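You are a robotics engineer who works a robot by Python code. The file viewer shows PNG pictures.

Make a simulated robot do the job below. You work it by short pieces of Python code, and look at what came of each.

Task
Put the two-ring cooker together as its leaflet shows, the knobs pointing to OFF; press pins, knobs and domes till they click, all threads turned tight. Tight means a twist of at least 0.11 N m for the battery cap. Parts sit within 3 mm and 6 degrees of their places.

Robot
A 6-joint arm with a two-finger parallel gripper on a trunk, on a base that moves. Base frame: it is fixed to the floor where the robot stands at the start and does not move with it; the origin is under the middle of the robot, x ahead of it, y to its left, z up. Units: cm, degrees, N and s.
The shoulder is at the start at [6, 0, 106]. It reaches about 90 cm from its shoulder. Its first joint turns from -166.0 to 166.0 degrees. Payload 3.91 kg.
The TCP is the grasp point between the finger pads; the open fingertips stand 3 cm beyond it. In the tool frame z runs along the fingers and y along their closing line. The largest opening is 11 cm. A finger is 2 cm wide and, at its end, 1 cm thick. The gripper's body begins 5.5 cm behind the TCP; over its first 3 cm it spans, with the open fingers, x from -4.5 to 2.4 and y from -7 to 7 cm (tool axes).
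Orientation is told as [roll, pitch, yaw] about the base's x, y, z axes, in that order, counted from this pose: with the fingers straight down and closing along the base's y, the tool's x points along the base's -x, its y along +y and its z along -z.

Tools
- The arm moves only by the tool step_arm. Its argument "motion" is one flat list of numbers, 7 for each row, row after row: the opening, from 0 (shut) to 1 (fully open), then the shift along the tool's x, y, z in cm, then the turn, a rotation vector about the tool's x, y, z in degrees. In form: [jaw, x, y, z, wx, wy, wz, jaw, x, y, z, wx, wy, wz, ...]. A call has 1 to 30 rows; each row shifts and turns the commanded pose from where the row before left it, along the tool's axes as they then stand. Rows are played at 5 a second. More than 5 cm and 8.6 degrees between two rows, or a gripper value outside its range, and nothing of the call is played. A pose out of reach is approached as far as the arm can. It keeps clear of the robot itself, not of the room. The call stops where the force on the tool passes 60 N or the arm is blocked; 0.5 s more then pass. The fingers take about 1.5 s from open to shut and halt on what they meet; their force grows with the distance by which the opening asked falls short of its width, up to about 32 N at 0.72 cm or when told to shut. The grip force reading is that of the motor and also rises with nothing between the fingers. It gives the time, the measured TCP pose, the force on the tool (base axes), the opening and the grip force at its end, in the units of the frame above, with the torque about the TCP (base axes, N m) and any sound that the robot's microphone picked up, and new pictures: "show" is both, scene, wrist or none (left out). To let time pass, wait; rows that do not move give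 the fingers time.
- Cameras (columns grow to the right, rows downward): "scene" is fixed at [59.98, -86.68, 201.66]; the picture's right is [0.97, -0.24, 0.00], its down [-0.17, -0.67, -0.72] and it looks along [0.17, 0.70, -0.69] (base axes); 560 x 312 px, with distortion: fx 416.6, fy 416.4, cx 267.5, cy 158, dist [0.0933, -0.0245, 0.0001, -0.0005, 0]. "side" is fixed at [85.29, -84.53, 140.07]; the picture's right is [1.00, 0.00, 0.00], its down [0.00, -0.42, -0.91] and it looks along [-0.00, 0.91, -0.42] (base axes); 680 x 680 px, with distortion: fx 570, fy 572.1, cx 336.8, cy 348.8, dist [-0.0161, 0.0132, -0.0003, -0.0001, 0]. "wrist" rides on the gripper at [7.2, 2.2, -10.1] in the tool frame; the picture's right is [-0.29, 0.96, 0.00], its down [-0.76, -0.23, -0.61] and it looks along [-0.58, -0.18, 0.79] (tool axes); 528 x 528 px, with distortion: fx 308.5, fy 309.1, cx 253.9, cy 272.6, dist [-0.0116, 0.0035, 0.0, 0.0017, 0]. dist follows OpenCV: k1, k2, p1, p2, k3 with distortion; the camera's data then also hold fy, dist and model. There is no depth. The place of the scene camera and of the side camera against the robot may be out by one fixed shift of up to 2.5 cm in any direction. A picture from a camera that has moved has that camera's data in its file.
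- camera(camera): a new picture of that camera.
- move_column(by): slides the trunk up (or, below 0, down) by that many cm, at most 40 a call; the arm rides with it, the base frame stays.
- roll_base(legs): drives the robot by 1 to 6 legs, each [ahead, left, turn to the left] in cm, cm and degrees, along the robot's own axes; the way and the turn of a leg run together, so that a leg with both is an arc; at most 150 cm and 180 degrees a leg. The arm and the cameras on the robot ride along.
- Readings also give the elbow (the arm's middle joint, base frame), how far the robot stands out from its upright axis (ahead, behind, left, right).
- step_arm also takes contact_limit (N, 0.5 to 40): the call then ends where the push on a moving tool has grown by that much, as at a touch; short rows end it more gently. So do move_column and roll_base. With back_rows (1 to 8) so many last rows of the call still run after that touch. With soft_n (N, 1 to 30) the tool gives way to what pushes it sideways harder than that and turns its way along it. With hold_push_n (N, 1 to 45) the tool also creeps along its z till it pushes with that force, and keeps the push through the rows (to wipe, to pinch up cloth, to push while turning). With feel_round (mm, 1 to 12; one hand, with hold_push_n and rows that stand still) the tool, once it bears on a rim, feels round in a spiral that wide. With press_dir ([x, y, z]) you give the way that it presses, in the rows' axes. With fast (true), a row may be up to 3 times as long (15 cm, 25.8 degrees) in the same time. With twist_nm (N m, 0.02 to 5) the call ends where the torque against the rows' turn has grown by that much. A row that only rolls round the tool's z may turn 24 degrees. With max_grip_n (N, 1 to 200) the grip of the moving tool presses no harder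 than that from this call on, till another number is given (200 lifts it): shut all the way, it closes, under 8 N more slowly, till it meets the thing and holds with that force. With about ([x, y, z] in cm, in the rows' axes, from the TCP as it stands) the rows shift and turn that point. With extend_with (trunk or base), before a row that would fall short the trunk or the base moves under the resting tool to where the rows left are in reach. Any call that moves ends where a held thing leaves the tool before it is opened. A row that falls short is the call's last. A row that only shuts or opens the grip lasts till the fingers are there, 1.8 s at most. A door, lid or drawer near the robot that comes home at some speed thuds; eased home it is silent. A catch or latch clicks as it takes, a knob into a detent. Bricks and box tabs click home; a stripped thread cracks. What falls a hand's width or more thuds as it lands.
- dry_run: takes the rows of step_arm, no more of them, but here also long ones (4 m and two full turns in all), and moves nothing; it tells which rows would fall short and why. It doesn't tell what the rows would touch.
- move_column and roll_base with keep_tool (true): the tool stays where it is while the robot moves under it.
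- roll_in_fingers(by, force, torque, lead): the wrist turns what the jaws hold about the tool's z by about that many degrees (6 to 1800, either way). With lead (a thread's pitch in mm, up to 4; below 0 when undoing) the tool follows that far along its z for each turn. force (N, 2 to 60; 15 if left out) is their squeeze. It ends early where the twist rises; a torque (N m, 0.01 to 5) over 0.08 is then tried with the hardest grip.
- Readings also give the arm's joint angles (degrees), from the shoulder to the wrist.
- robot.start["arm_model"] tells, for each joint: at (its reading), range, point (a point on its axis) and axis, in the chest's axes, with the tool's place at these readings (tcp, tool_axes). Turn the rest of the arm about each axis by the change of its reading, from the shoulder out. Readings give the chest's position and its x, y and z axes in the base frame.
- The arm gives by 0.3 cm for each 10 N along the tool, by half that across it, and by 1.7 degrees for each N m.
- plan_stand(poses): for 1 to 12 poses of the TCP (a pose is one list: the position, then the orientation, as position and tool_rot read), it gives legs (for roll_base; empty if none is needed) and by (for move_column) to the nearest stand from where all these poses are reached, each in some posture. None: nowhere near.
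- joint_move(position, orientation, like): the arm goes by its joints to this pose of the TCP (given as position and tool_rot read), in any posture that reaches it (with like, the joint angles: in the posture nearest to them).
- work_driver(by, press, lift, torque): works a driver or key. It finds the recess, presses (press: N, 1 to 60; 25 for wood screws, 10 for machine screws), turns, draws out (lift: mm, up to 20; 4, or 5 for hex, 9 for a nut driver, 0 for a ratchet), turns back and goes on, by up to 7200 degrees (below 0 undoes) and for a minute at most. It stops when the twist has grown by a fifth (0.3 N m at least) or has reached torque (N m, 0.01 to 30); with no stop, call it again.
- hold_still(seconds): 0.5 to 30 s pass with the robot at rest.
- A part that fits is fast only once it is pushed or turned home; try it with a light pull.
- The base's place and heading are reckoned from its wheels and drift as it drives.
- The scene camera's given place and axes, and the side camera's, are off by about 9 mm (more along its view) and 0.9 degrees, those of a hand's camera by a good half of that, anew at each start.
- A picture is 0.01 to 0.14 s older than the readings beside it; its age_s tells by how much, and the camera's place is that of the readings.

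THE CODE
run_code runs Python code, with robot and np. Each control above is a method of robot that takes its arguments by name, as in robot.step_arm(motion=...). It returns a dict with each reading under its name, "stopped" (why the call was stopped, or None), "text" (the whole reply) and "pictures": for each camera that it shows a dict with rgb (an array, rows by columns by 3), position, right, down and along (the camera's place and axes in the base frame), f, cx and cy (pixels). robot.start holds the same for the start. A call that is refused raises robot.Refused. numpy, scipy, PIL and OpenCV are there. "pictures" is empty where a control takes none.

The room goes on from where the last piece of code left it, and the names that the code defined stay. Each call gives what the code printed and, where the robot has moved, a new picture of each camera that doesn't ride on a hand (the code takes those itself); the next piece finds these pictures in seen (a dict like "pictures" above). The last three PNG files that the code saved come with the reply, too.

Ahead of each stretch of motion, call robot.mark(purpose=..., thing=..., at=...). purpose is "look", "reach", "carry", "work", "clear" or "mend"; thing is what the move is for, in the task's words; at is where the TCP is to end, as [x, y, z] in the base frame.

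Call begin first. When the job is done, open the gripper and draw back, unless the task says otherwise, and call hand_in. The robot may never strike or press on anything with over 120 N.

Request:
begin()

```text
The code runs in /workdir/runs/start0.
time: 0.0
position: [41.26, 5.46, 116.39]
tool_rot: [-0.1, 0.1, 0.1]
wrist_force: [-0.4, -0.4, -0.1]
wrist_torque: [-0.02, 0.01, 0.01]
finger_gap: 11.0
grip_force: 0.1
joint angles: [-8.6, 8.5, 0.0, 85.7, 0.0, 85.8, 8.6]
elbow: [8.2, 0.47, 142.55]
trunk travel left (down, up): [-50.0, 9.0]
robot x, y, heading: [0.17, 0.17, -0.0]
stands out: [45.8, 29.6, 29.6, 29.6]
chest position: [0.08, 0.09, 106.12]
chest axes: [[1.0, 0.0, -0.0003], [0.0, 1.0, -0.0005], [0.0003, 0.0005, 1.0]]
at 0 s; pictures: scene, side
```

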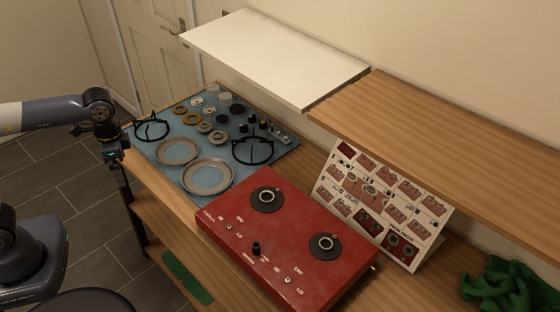

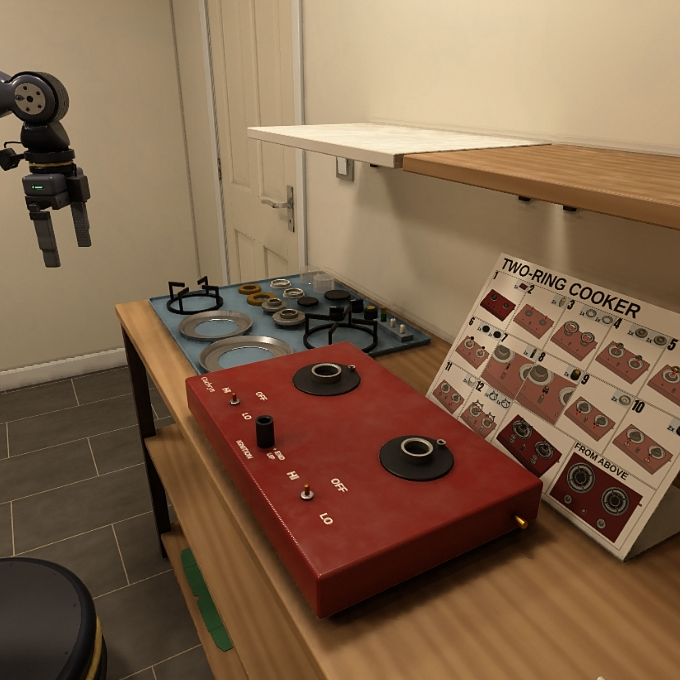

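```python
import numpy as np, cv2, json
from PIL import Image
print(robot.start.keys())
for k,v in robot.start.items():
    if k not in('pictures','text'): print(k,v)
for c,p in robot.start['pictures'].items():
    print(c,{k:(v if k!='rgb' else v.shape) for k,v in p.items()})
w=robot.camera(camera='wrist')
print(w.keys()); print(w['text'])
p=w['pictures']['wrist']; print({k:(v if k!='rgb' else v.shape) for k,v in p.items()})
Image.fromarray(p['rgb']).save('w.png')
s=robot.start['pictures']['side']['rgb']
Image.fromarray(s[240:570,410:680]).resize((1080,1320),Image.LANCZOS).save('a.png')
Image.fromarray(s[250:400,140:440]).resize((1500,750),Image.LANCZOS).save('b.png')
```

```text
dict_keys(['stopped', 'text', 'time', 'position', 'tool_rot', 'wrist_force', 'wrist_torque', 'finger_gap', 'grip_force', 'joint angles', 'elbow', 'trunk travel left (down, up)', 'robot x, y, heading', 'stands out', 'chest position', 'chest axes', 'pictures', 'arm_model'])
stopped None
time 0.0
position [41.26, 5.46, 116.39]
tool_rot [-0.1, 0.1, 0.1]
wrist_force [-0.4, -0.4, -0.1]
wrist_torque [-0.02, 0.01, 0.01]
finger_gap 11.0
grip_force 0.1
joint angles [-8.6, 8.5, 0.0, 85.7, 0.0, 85.8, 8.6]
elbow [8.2, 0.47, 142.55]
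trunk travel left (down, up) [-50.0, 9.0]
robot x, y, heading [0.17, 0.17, -0.0]
stands out [45.8, 29.6, 29.6, 29.6]
chest position [0.08, 0.09, 106.12]
chest axes [[1.0, 0.0, -0.0003], [0.0, 1.0, -0.0005], [0.0003, 0.0005, 1.0]]
arm_model {'at': [-8.64, 8.49, 0.0, 85.68, 0.0, 85.83, 8.63], 'range': [[-164.0, 164.0], [-84.0, 118.0], [0.0, 0.0], [2.0, 152.0], [-164.0, 164.0], [-115.0, 115.0], [-172.0, 172.0]], 'point': [[5.97, -0.05, -16.55], [5.97, -0.06, 0.02], [7.56, 0.18, 10.82], [8.34, 0.28, 36.46], [18.72, 1.86, 32.69], [41.25, 5.29, 31.04], [41.25, 5.29, 24.04]], 'axis': [[0.0003, 0.0005, -1.0], [-0.1502, 0.9887, 0.0005], [0.0, 0.0, 0.0], [-0.1502, 0.9887, 0.0005], [0.9861, 0.1498, -0.0724], [-0.1502, 0.9887, 0.0005], [0.0003, 0.0005, -1.0]], 'slides': [False, False, False, False, False, False, False], 'tcp': [41.26, 5.3, 10.54], 'tool_axes': [[-1.0, -0.0002, -0.0003], [-0.0002, 1.0, 0.0005], [0.0003, 0.0005, -1.0]]}
scene {'position': array([ 59.98, -86.68, 201.66]), 'right': array([ 0.9707, -0.2404,  0.    ]), 'down': array([-0.1658, -0.6693, -0.7243]), 'along': array([ 0.1741,  0.703 , -0.6895]), 'f': 416.6, 'cx': 267.5, 'cy': 158.0, 'fy': 416.4, 'dist': array([ 0.0933, -0.0245,  0.0001, -0.0005,  0.    ]), 'model': 'radial', 'age_s': 0.082, 'rgb': (312, 560, 3)}
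wrist {'position': array([ 34.17,   7.64, 126.67]), 'right': array([2.884e-01, 9.575e-01, 1.000e-04]), 'down': array([ 0.76  , -0.229 ,  0.6082]), 'along': array([ 0.5824, -0.1753, -0.7938]), 'f': 308.5, 'cx': 253.9, 'cy': 272.6, 'fy': 309.1, 'dist': array([-0.0116,  0.0035,  0.    ,  0.0017,  0.    ]), 'model': 'radial', 'age_s': 0.079, 'rgb': (528, 528, 3)}
side {'position': array([ 85.29, -84.53, 140.07]), 'right': array([1.e+00, 8.e-04, 0.e+00]), 'down': array([ 3.000e-04, -4.207e-01, -9.072e-01]), 'along': array([-7.000e-04,  9.072e-01, -4.207e-01]), 'f': 570.0, 'cx': 336.8, 'cy': 348.8, 'fy': 572.1, 'dist': array([-0.0161,  0.0132, -0.0003, -0.0001,  0.    ]), 'model': 'radial', 'age_s': 0.09, 'rgb': (680, 680, 3)}
dict_keys(['stopped', 'text', 'taken', 'pictures'])
taken
{'position': array([ 34.17,   7.64, 126.67]), 'right': array([2.884e-01, 9.575e-01, 1.000e-04]), 'down': array([ 0.76  , -0.229 ,  0.6082]), 'along': array([ 0.5824, -0.1753, -0.7938]), 'f': 308.5, 'cx': 253.9, 'cy': 272.6, 'fy': 309.1, 'dist': array([-0.0116,  0.0035,  0.    ,  0.0017,  0.    ]), 'model': 'radial', 'age_s': 0.079, 'rgb': (528, 528, 3)}
at 0 s; pictures: w.png, a.png, b.png
```

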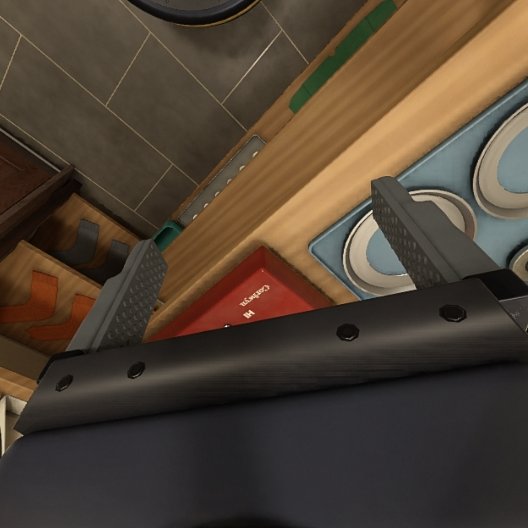

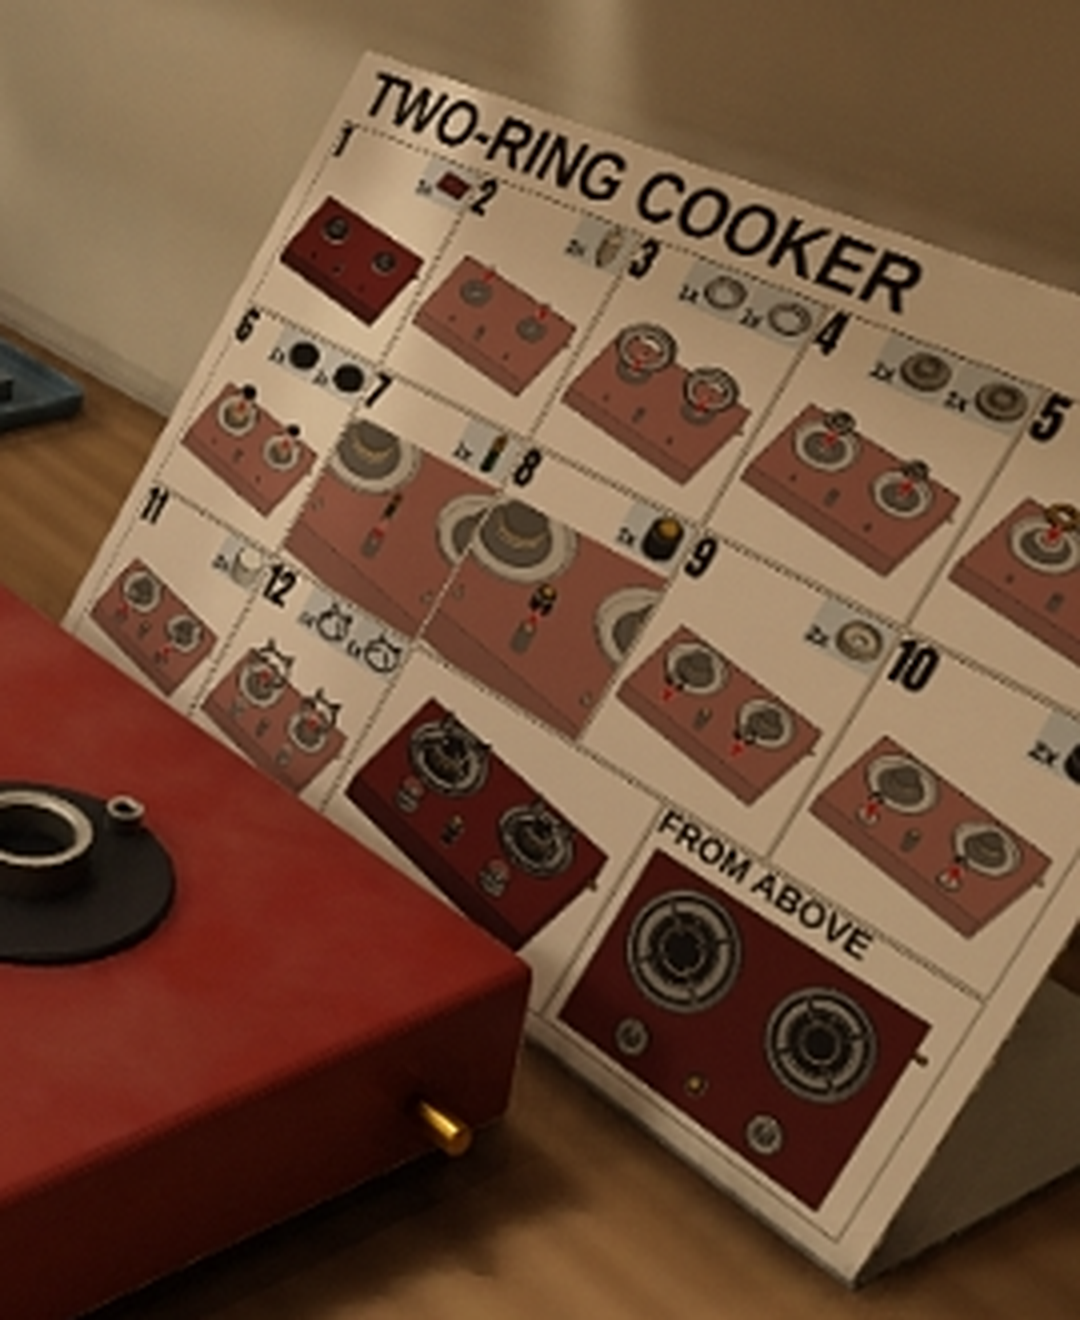

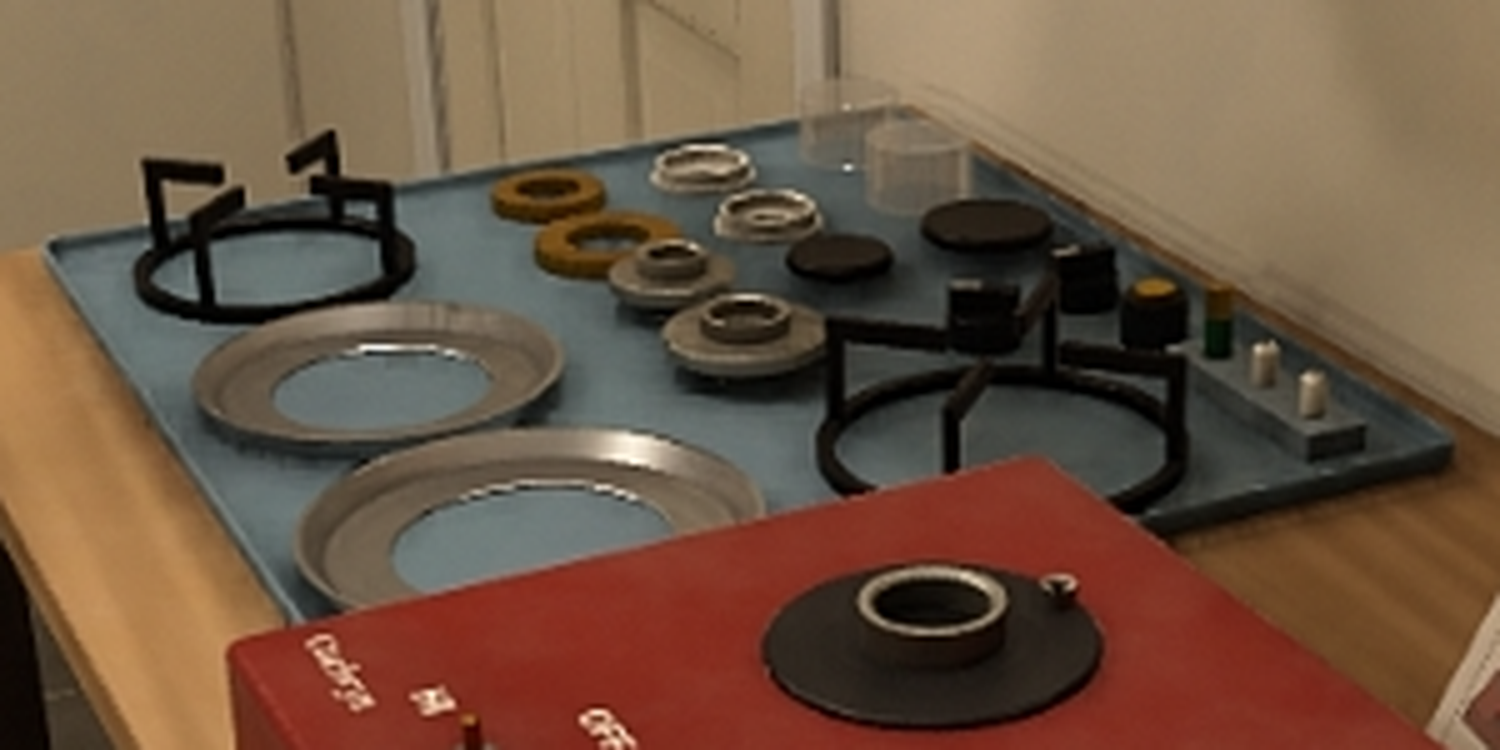

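```python
def avg(cam,n=8):
    ps=[robot.camera(camera=cam)['pictures'][cam] for _ in range(n)]
    p=dict(ps[-1]); p['rgb']=np.mean([q['rgb'].astype(float) for q in ps],0).round().astype(np.uint8)
    return p
def crop(p,x0,y0,x1,y1,s,fn,gain=1.0,gamma=1.0,grid=0):
    im=p['rgb'] if isinstance(p,dict) else p
    c=im[y0:y1,x0:x1].astype(float)/255
    c=np.clip((c**gamma)*gain,0,1)
    c=cv2.resize((c*255).astype(np.uint8),None,fx=s,fy=s,interpolation=cv2.INTER_CUBIC)
    if grid:
        for x in range((x0//grid+1)*grid,x1,grid):
            X=int((x-x0+.5)*s); cv2.line(c,(X,0),(X,8),(255,255,0),1); cv2.putText(c,str(x),(X-12,20),0,.4,(255,255,0),1)
        for y in range((y0//grid+1)*grid,y1,grid):
            Y=int((y-y0+.5)*s); cv2.line(c,(0,Y),(8,Y),(255,255,0),1); cv2.putText(c,str(y),(10,Y+4),0,.4,(255,255,0),1)
    Image.fromarray(c).save(fn); return c
SC0=avg('scene',12); SD0=avg('side',12); W0=avg('wrist',4)
crop(SC0,300,130,465,280,8,'a.png',1.1,.9,10)
crop(SC0,115,70,315,215,7,'b.png',1.1,.8,10)
crop(SC0,185,155,395,312,7,'c.png',1.1,.8,10)
```

```text
at 0 s; pictures: a.png, b.png, c.png
```

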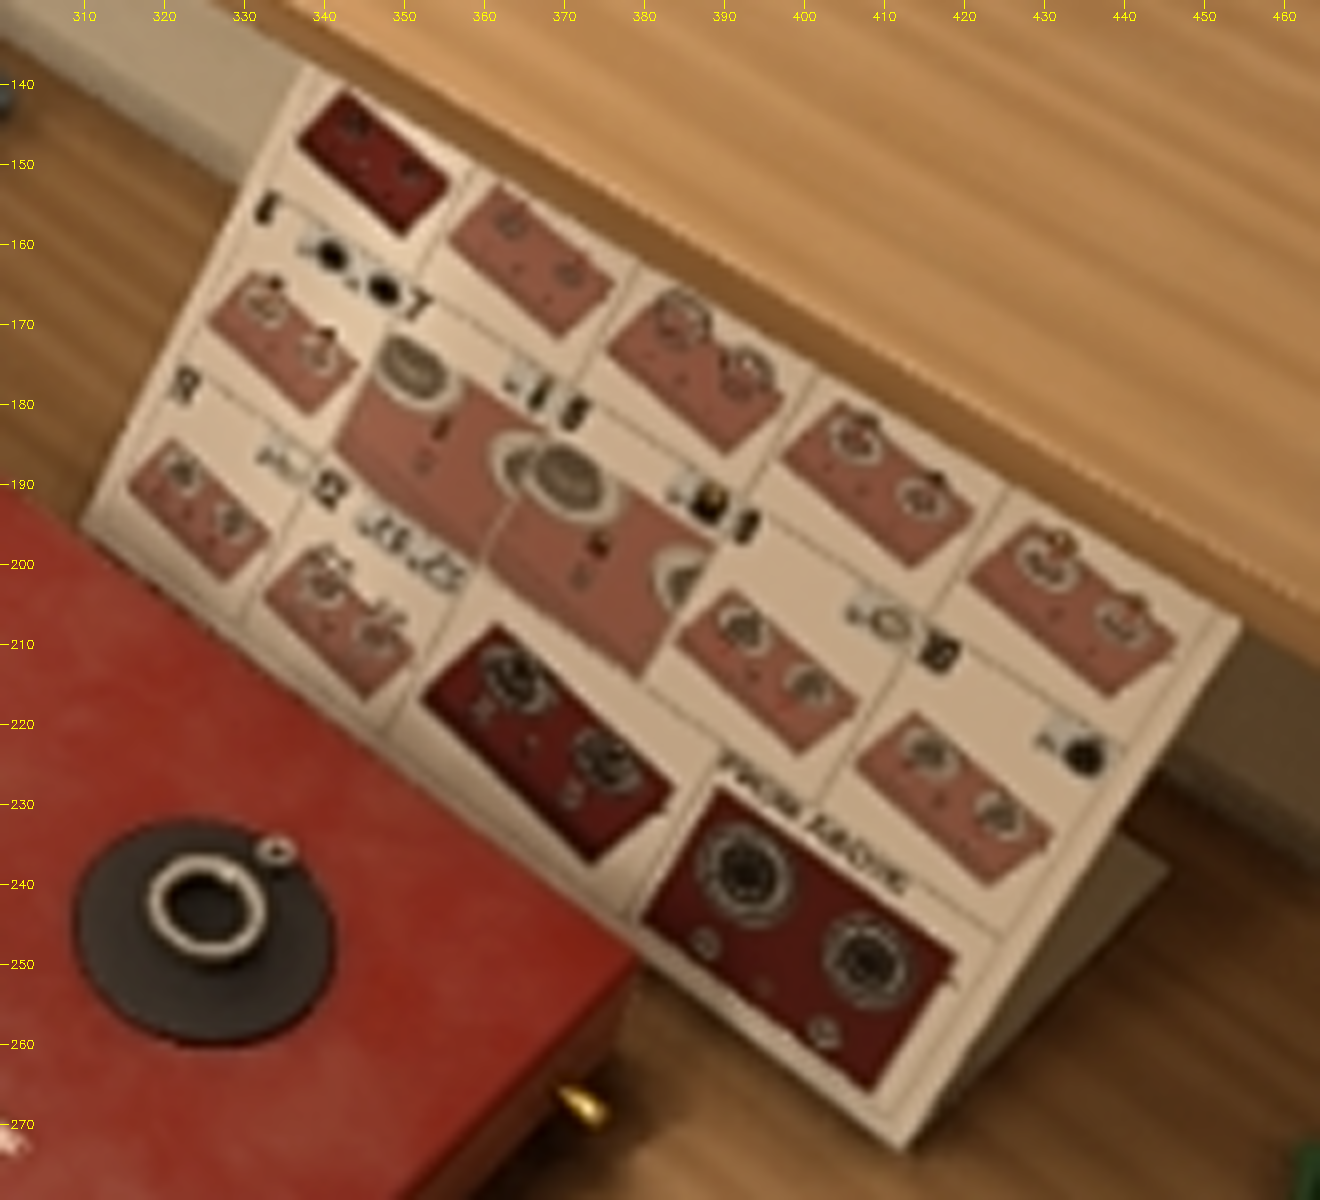

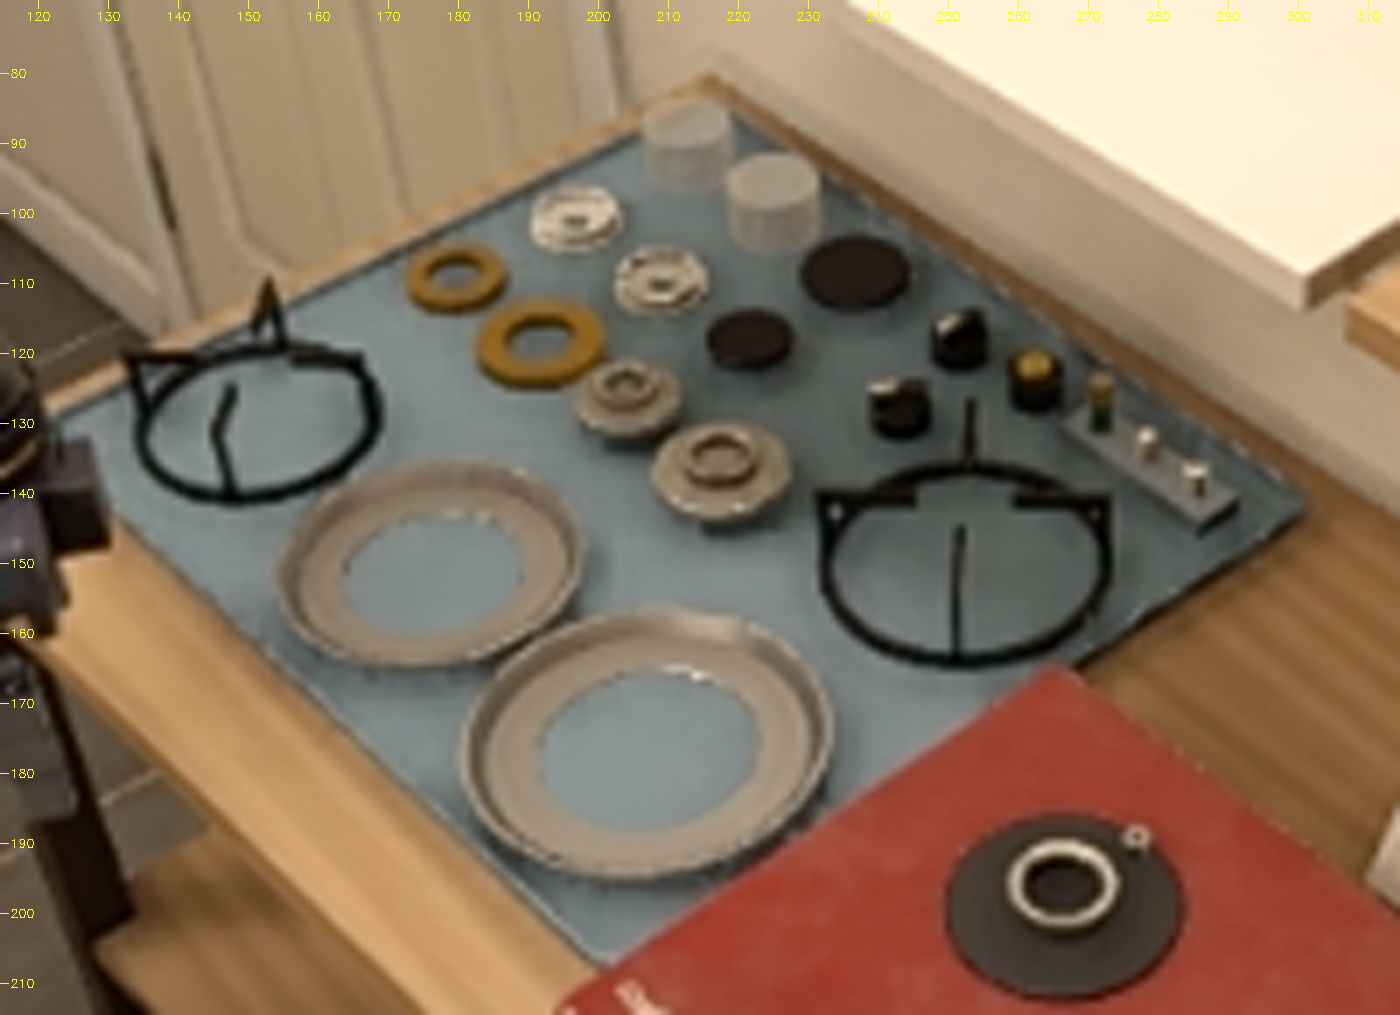

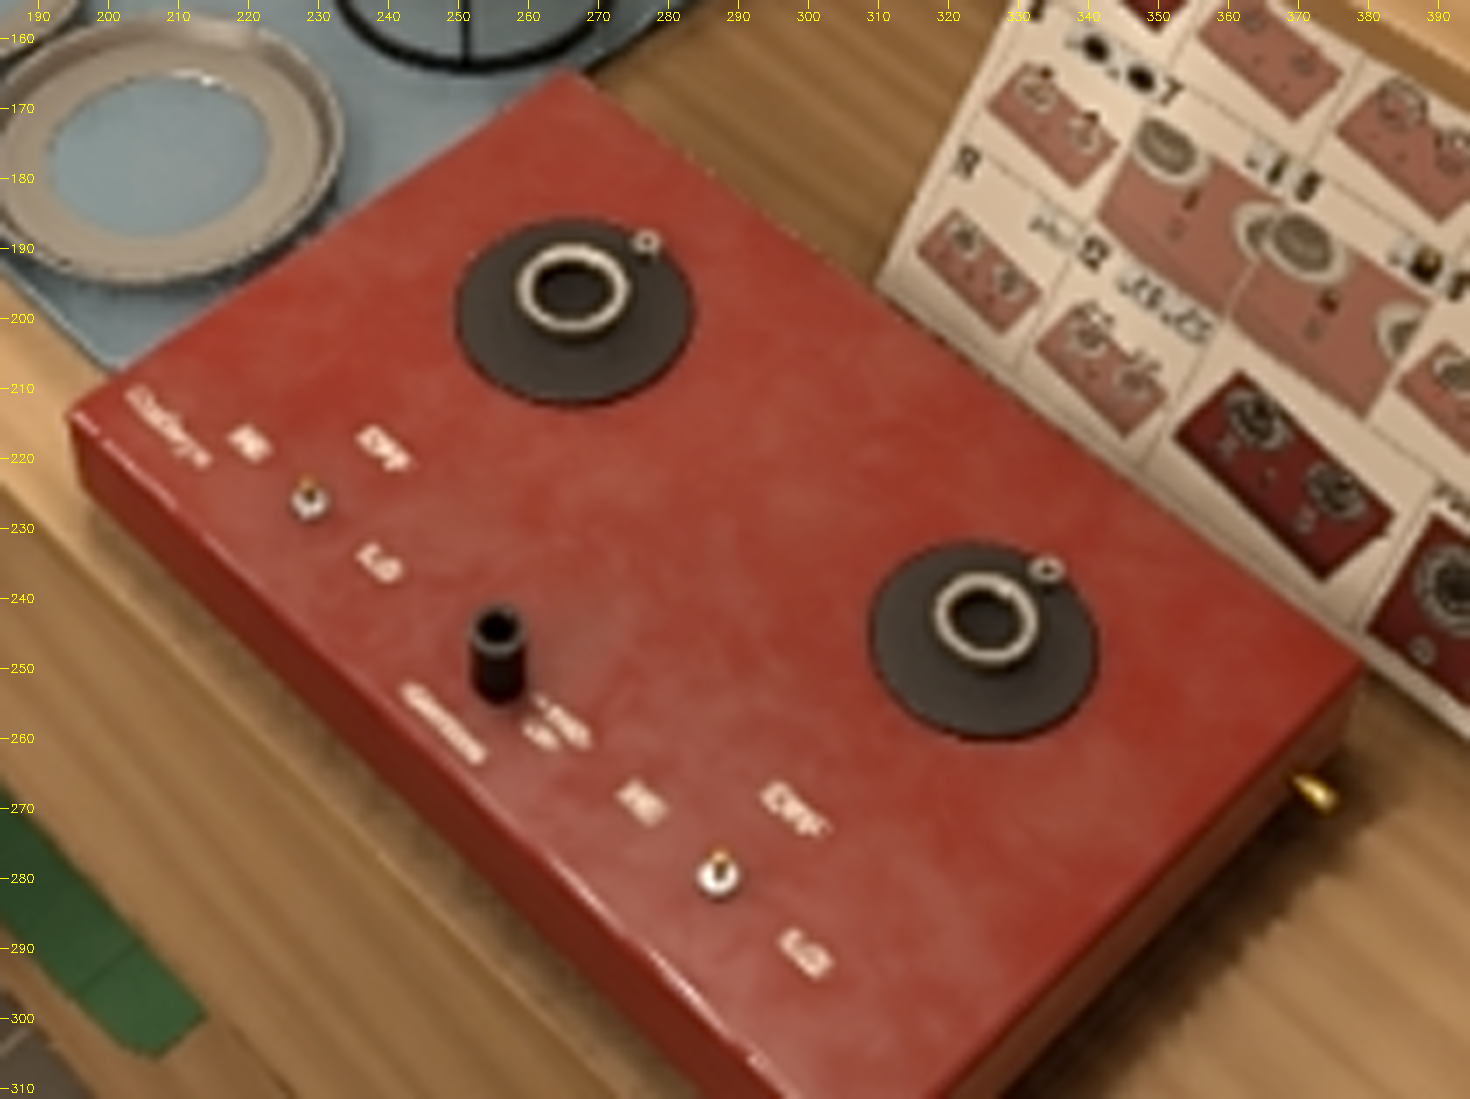

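```python
crop(SD0,175,330,560,630,4,'a.png',1.15,.8,20)
crop(SD0,140,255,440,385,5,'b.png',1.2,.75,10)
# rectify leaflet
src=np.float32([[501.5,252.5],[720,318],[624,561],[419,410]])
H=cv2.getPerspectiveTransform(src,np.float32([[0,0],[1500,0],[1500,1100],[0,1100]]))
im=cv2.warpPerspective(SD0['rgb'],H,(1500,1100),flags=cv2.INTER_CUBIC)
im=np.clip((im/255.)**.85*1.3,0,1)
Image.fromarray((im*255).astype(np.uint8)).save('c.png')
```

```text
at 0 s; pictures: a.png, b.png, c.png
```

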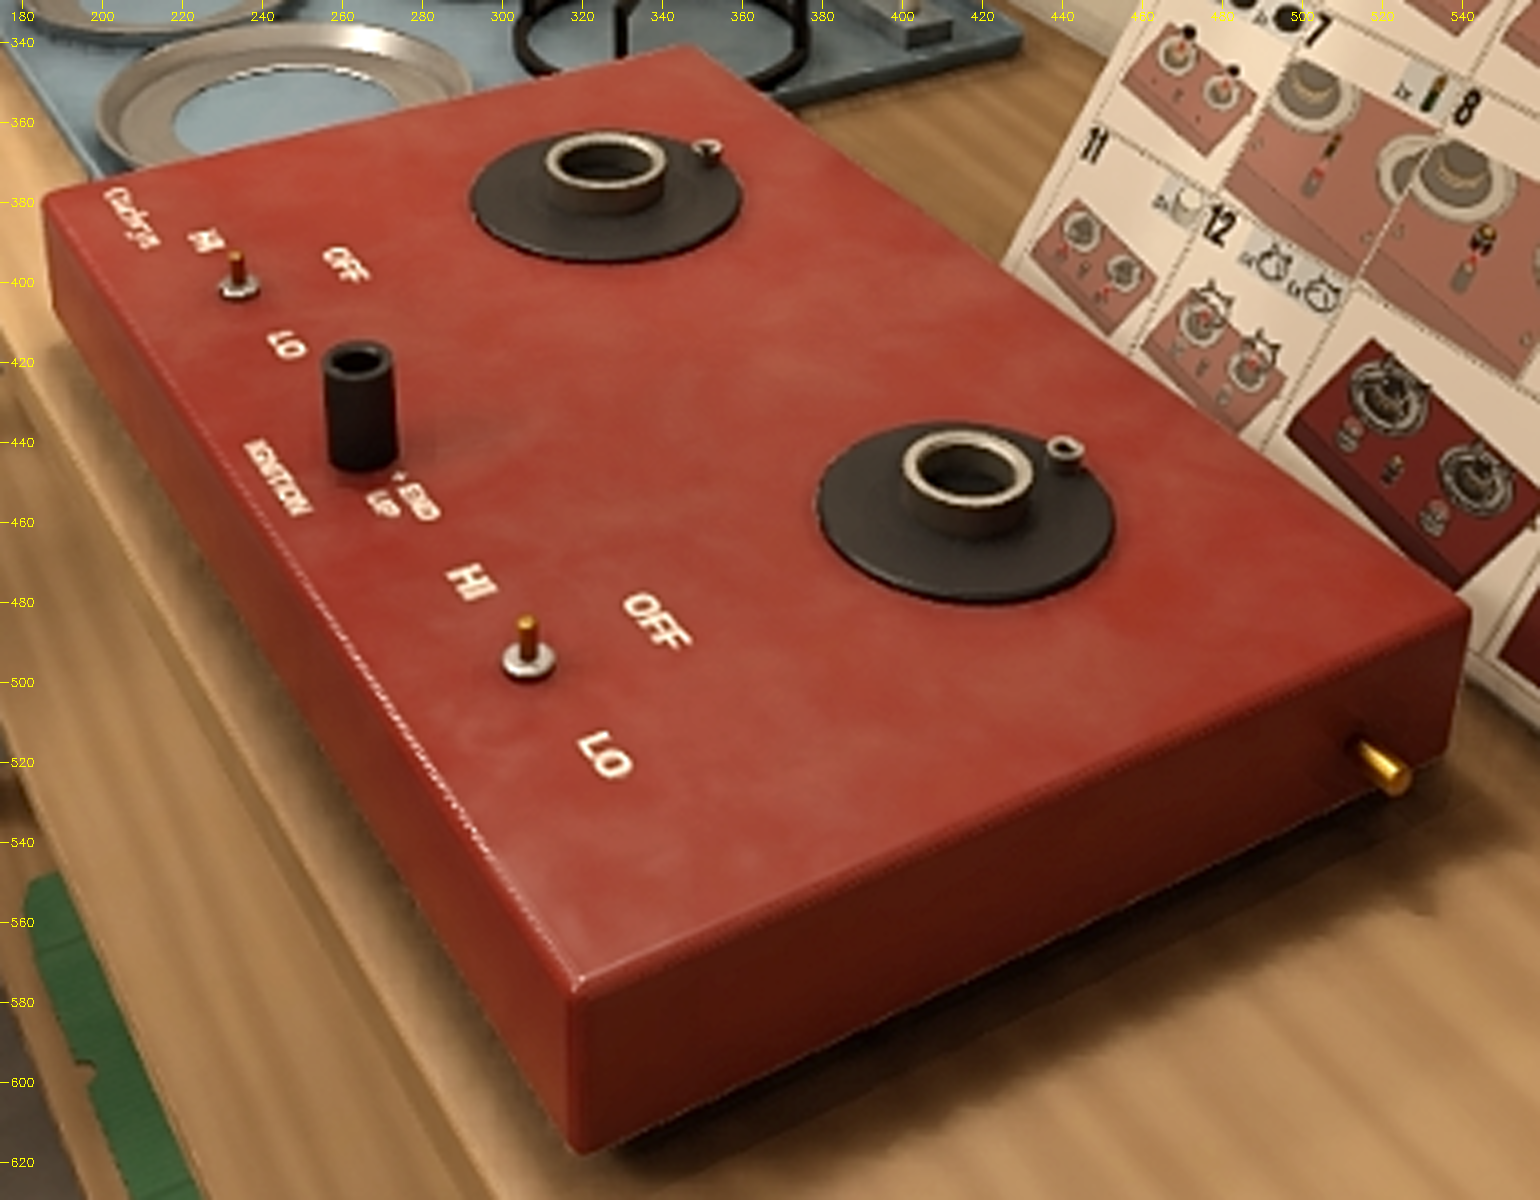

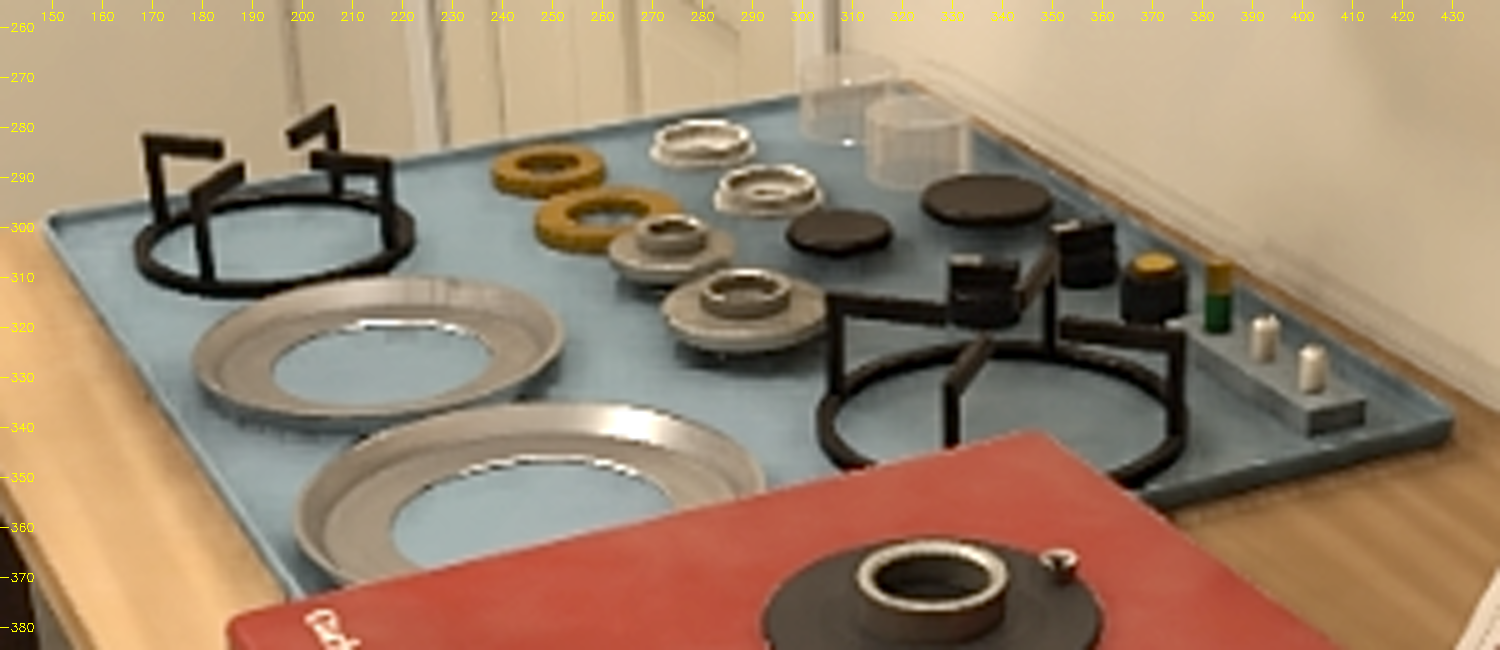

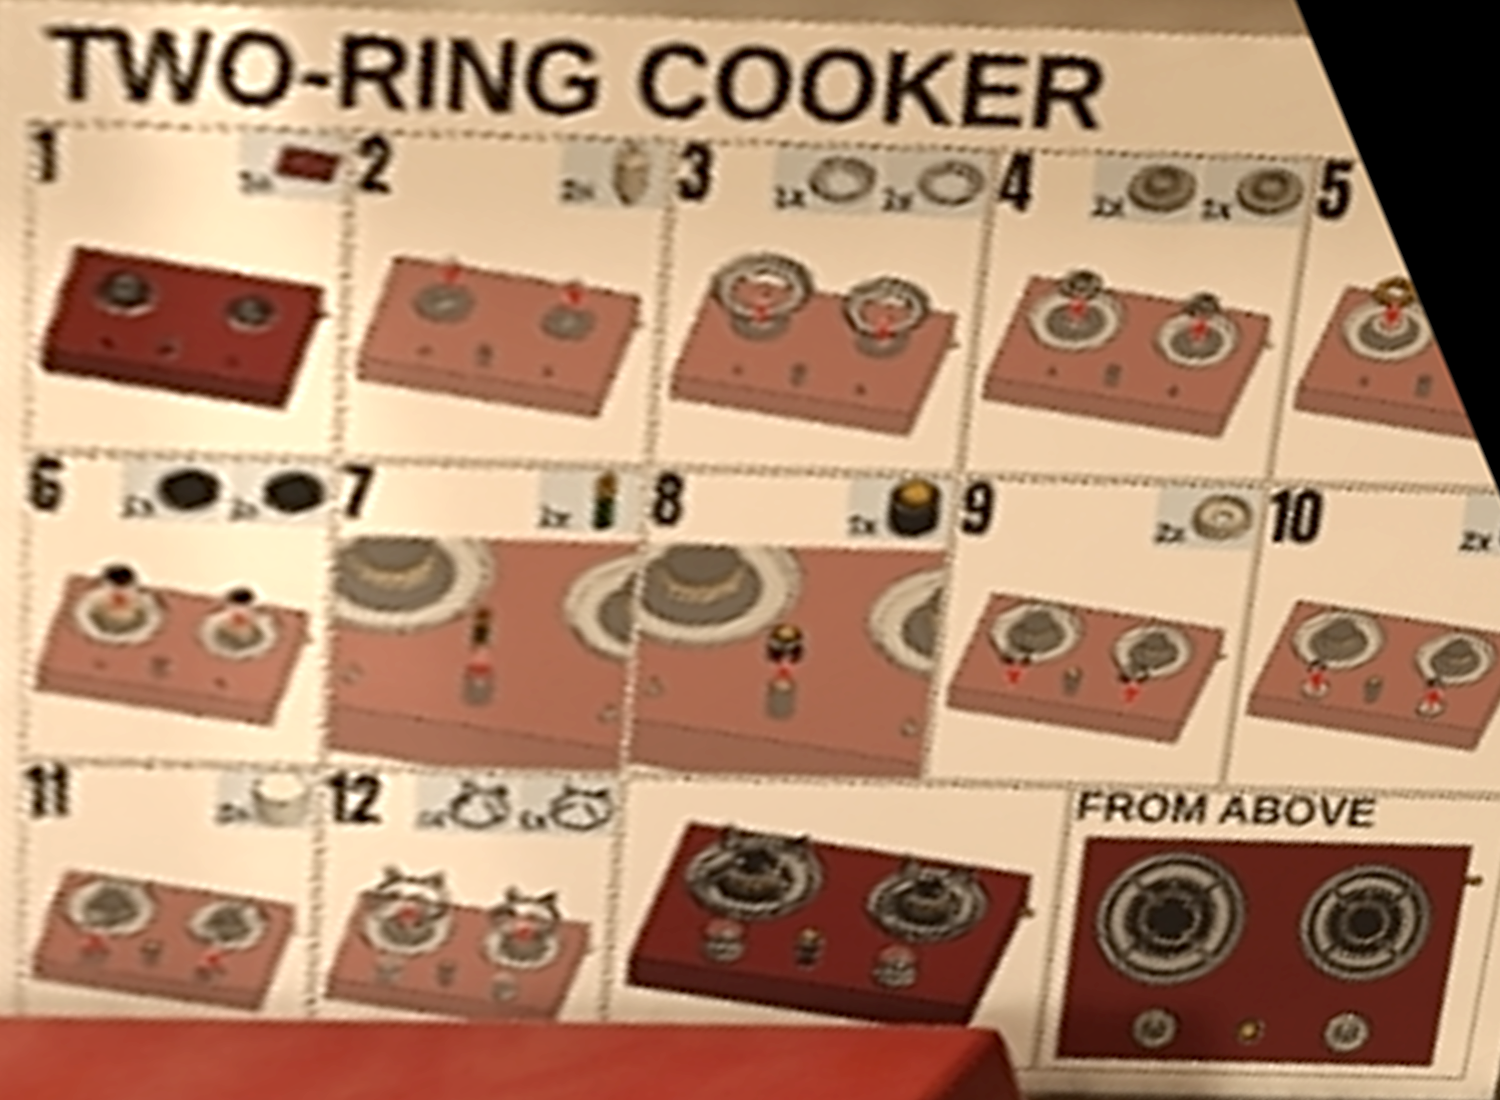

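```python
from scipy.spatial.transform import Rotation as Rot
from scipy.optimize import least_squares
np.set_printoptions(precision=2,suppress=True,linewidth=160)
def Kd(p): return np.array([[p['f'],0,p['cx']],[0,p.get('fy',p['f']),p['cy']],[0,0,1.]]),np.array(p.get('dist',np.zeros(5)),float)
def Rc(p):
    M=np.array([p['right'],p['down'],p['along']],float); u,_,vt=np.linalg.svd(M); return u@vt
def ray(p,uv):
    K,d=Kd(p); n=cv2.undistortPoints(np.array(uv,float).reshape(-1,1,2),K,d).reshape(-1,2)
    v=np.c_[n,np.ones(len(n))]@Rc(p); v/=np.linalg.norm(v,axis=1)[:,None]
    return v if np.ndim(uv)>1 else v[0]
def proj(p,X):
    K,d=Kd(p); X=np.array(X,float); c=(X.reshape(-1,3)-p['position'])@Rc(p).T
    uv=cv2.projectPoints(c,np.zeros(3),np.zeros(3),K,d)[0].reshape(-1,2)
    return uv if X.ndim>1 else uv[0]
def onz(p,uv,z):
    v=ray(p,uv); t=(z-p['position'][2])/v[...,2]; return p['position']+v*np.asarray(t)[...,None]
def tri(obs):
    A=np.zeros((3,3));b=np.zeros(3)
    for p,uv in obs:
        v=ray(p,uv);M=np.eye(3)-np.outer(v,v);A+=M;b+=M@p['position']
    X=np.linalg.solve(A,b); return X,[proj(p,X)-uv for p,uv in obs]
def px(X,Y,x0,y0,s): return ((X+.5)/s-.5+x0,(Y+.5)/s-.5+y0)
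sb=lambda X,Y:px(X,Y,140,255,5); cb=lambda X,Y:px(X,Y,115,70,7)
P={'FL':((185.9,377.9),(194.3,213.9)),'BL':((346.6,340.6),(265.3,164.1)),'BR':((542.1,481.1),(379.6,248.9)),
'sockL':((326.1,369.6),(266.4,195.9)),'sockR':((416.4,446.1),(325.4,242.7)),'tube':((264.1,419.6),(255.6,244.3)),
'stemL':((233.6,393.6),(228.7,223.9)),'stemR':((306.4,484.9),(287.4,276.9)),'psL':((351.4,366.6),(276.9,189.0)),'psR':((440.9,441.9),(334.0,236.0)),
'pin1':(sb(1313,349),cb(1195,469)),'pin2':(sb(1265,320),cb(1146,433)),'bat':(sb(1218,262),cb(1102,379)),'bcap':(sb(1153,262),cb(1036,362)),
'capB':(sb(987,197),cb(855,271)),'capS':(sb(839,228),cb(750,337)),'baseB':(sb(745,286),cb(721,455)),'baseS':(sb(672,228),cb(627,381)),
'crownB':(sb(608,211),cb(541,337)),'crownS':(sb(548,163),cb(457,274)),'bez1':(sb(768,183),cb(661,277)),'bez2':(sb(702,137),cb(576,213)),
'dome1':(sb(917,111),cb(773,179)),'dome2':(sb(848,67),cb(686,128)),'knob1':(sb(985,261),cb(897,385)),'knob2':(sb(1083,226),cb(960,320)),
'trayS':(sb(378,346),cb(432,561)),'trayB':(sb(530,503),cb(647,741)),'tFR':(sb(1452,415),cb(1305,503)),'tBL':(sb(905,81),cb(712,88)),
'leafBR':((624,561),(412,273)),'shelf':((394,156),(301,109.5)),'shelf2':((248,129),(179,35))}
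T0={}
for k,(a,b) in P.items():
    X,r=tri([(SD0,a),(SC0,b)]); T0[k]=X; print(k,X,np.array(r).ravel())
d=T0['BR']-T0['BL'];print(np.degrees(np.arctan2(d[1],d[0])),np.linalg.norm(d))
d=T0['BL']-T0['FL'];print(np.degrees(np.arctan2(d[1],d[0])),np.linalg.norm(d))
```

```text
FL [58.    4.52 92.78] [-2.98  1.67  1.33 -1.25]
BL [86.66 22.29 92.12] [-2.75  1.17  1.4  -0.84]
BR [112.44 -22.13  91.29] [-4.76  0.95  2.01 -0.56]
sockL [82.8   5.02 94.25] [-3.    1.37  1.42 -0.94]
sockR [ 95.98 -17.53  93.74] [-3.37  1.31  1.44 -0.79]
tube [ 74.44 -14.63  96.27] [-2.41  1.34  0.99 -0.88]
stemL [68.07 -3.65 94.33] [-2.28  1.26  0.99 -0.89]
stemR [ 81.13 -25.96  93.69] [-1.84  1.07  0.7  -0.64]
psL [87.33  7.96 93.37] [-2.98  1.29  1.44 -0.88]
psR [ 99.81 -15.26  92.9 ] [-3.71  1.3   1.62 -0.79]
pin1 [99.84 40.08 88.3 ] [-3.48  1.26  1.88 -0.91]
pin2 [97.94 44.29 88.07] [-3.4   1.26  1.85 -0.92]
bat [95.99 47.92 89.74] [-2.85  1.09  1.57 -0.8 ]
bcap [93.03 52.84 87.86] [-2.88  1.12  1.6  -0.85]
capB [84.33 66.98 86.31] [-3.2   1.3   1.83 -1.04]
capS [76.38 61.46 86.5 ] [-2.96  1.28  1.67 -1.03]
baseB [72.46 48.25 88.29] [-2.79  1.27  1.52 -1.  ]
baseS [67.96 56.59 88.3 ] [-2.68  1.23  1.5  -1.  ]
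crownB [63.43 64.97 86.22] [-2.66  1.23  1.52 -1.02]
crownS [58.95 72.77 86.34] [-2.73  1.26  1.59 -1.07]
bez1 [71.88 69.46 86.26] [-3.05  1.33  1.76 -1.1 ]
bez2 [67.36 77.89 86.22] [-2.85  1.26  1.68 -1.06]
dome1 [80.34 74.82 88.85] [-2.76  1.15  1.61 -0.93]
dome2 [75.8  81.46 89.39] [-3.44  1.43  2.05 -1.19]
knob1 [84.28 52.8  87.86] [-3.32  1.37  1.84 -1.06]
knob2 [89.49 58.34 87.76] [-3.21  1.27  1.81 -0.98]
trayS [54.7  44.99 86.42] [-2.36  1.19  1.26 -0.98]
trayB [64.77 27.55 86.25] [-2.45  1.25  1.23 -0.96]
tFR [106.32  38.31  85.7 ] [-3.56  1.19  1.9  -0.85]
tBL [78.9  92.2  85.21] [-3.23  1.32  1.95 -1.11]
leafBR [122.63 -27.81  82.68] [-6.51  0.3   2.62 -0.32]
shelf [ 92.91   3.58 130.17] [-5.2   2.    2.64 -1.12]
shelf2 [ 63.73  55.79 130.32] [-4.05  1.71  2.47 -1.43]
-59.86224350746819 51.37140230663272
31.800651644747017 33.7185608409818
at 0 s; pictures: none, as the robot has not moved
```

```python
crop(SD0,0,280,340,680,3,'a.png',1.3,.7,20)
crop(SC0,0,70,280,312,5,'b.png',1.3,.7,10)
crop(W0,0,0,528,400,2,'c.png',1.2,.7,20)
print(SD0['rgb'].shape)
```

```text
(680, 680, 3)
at 0 s; pictures: a.png, b.png, c.png
```

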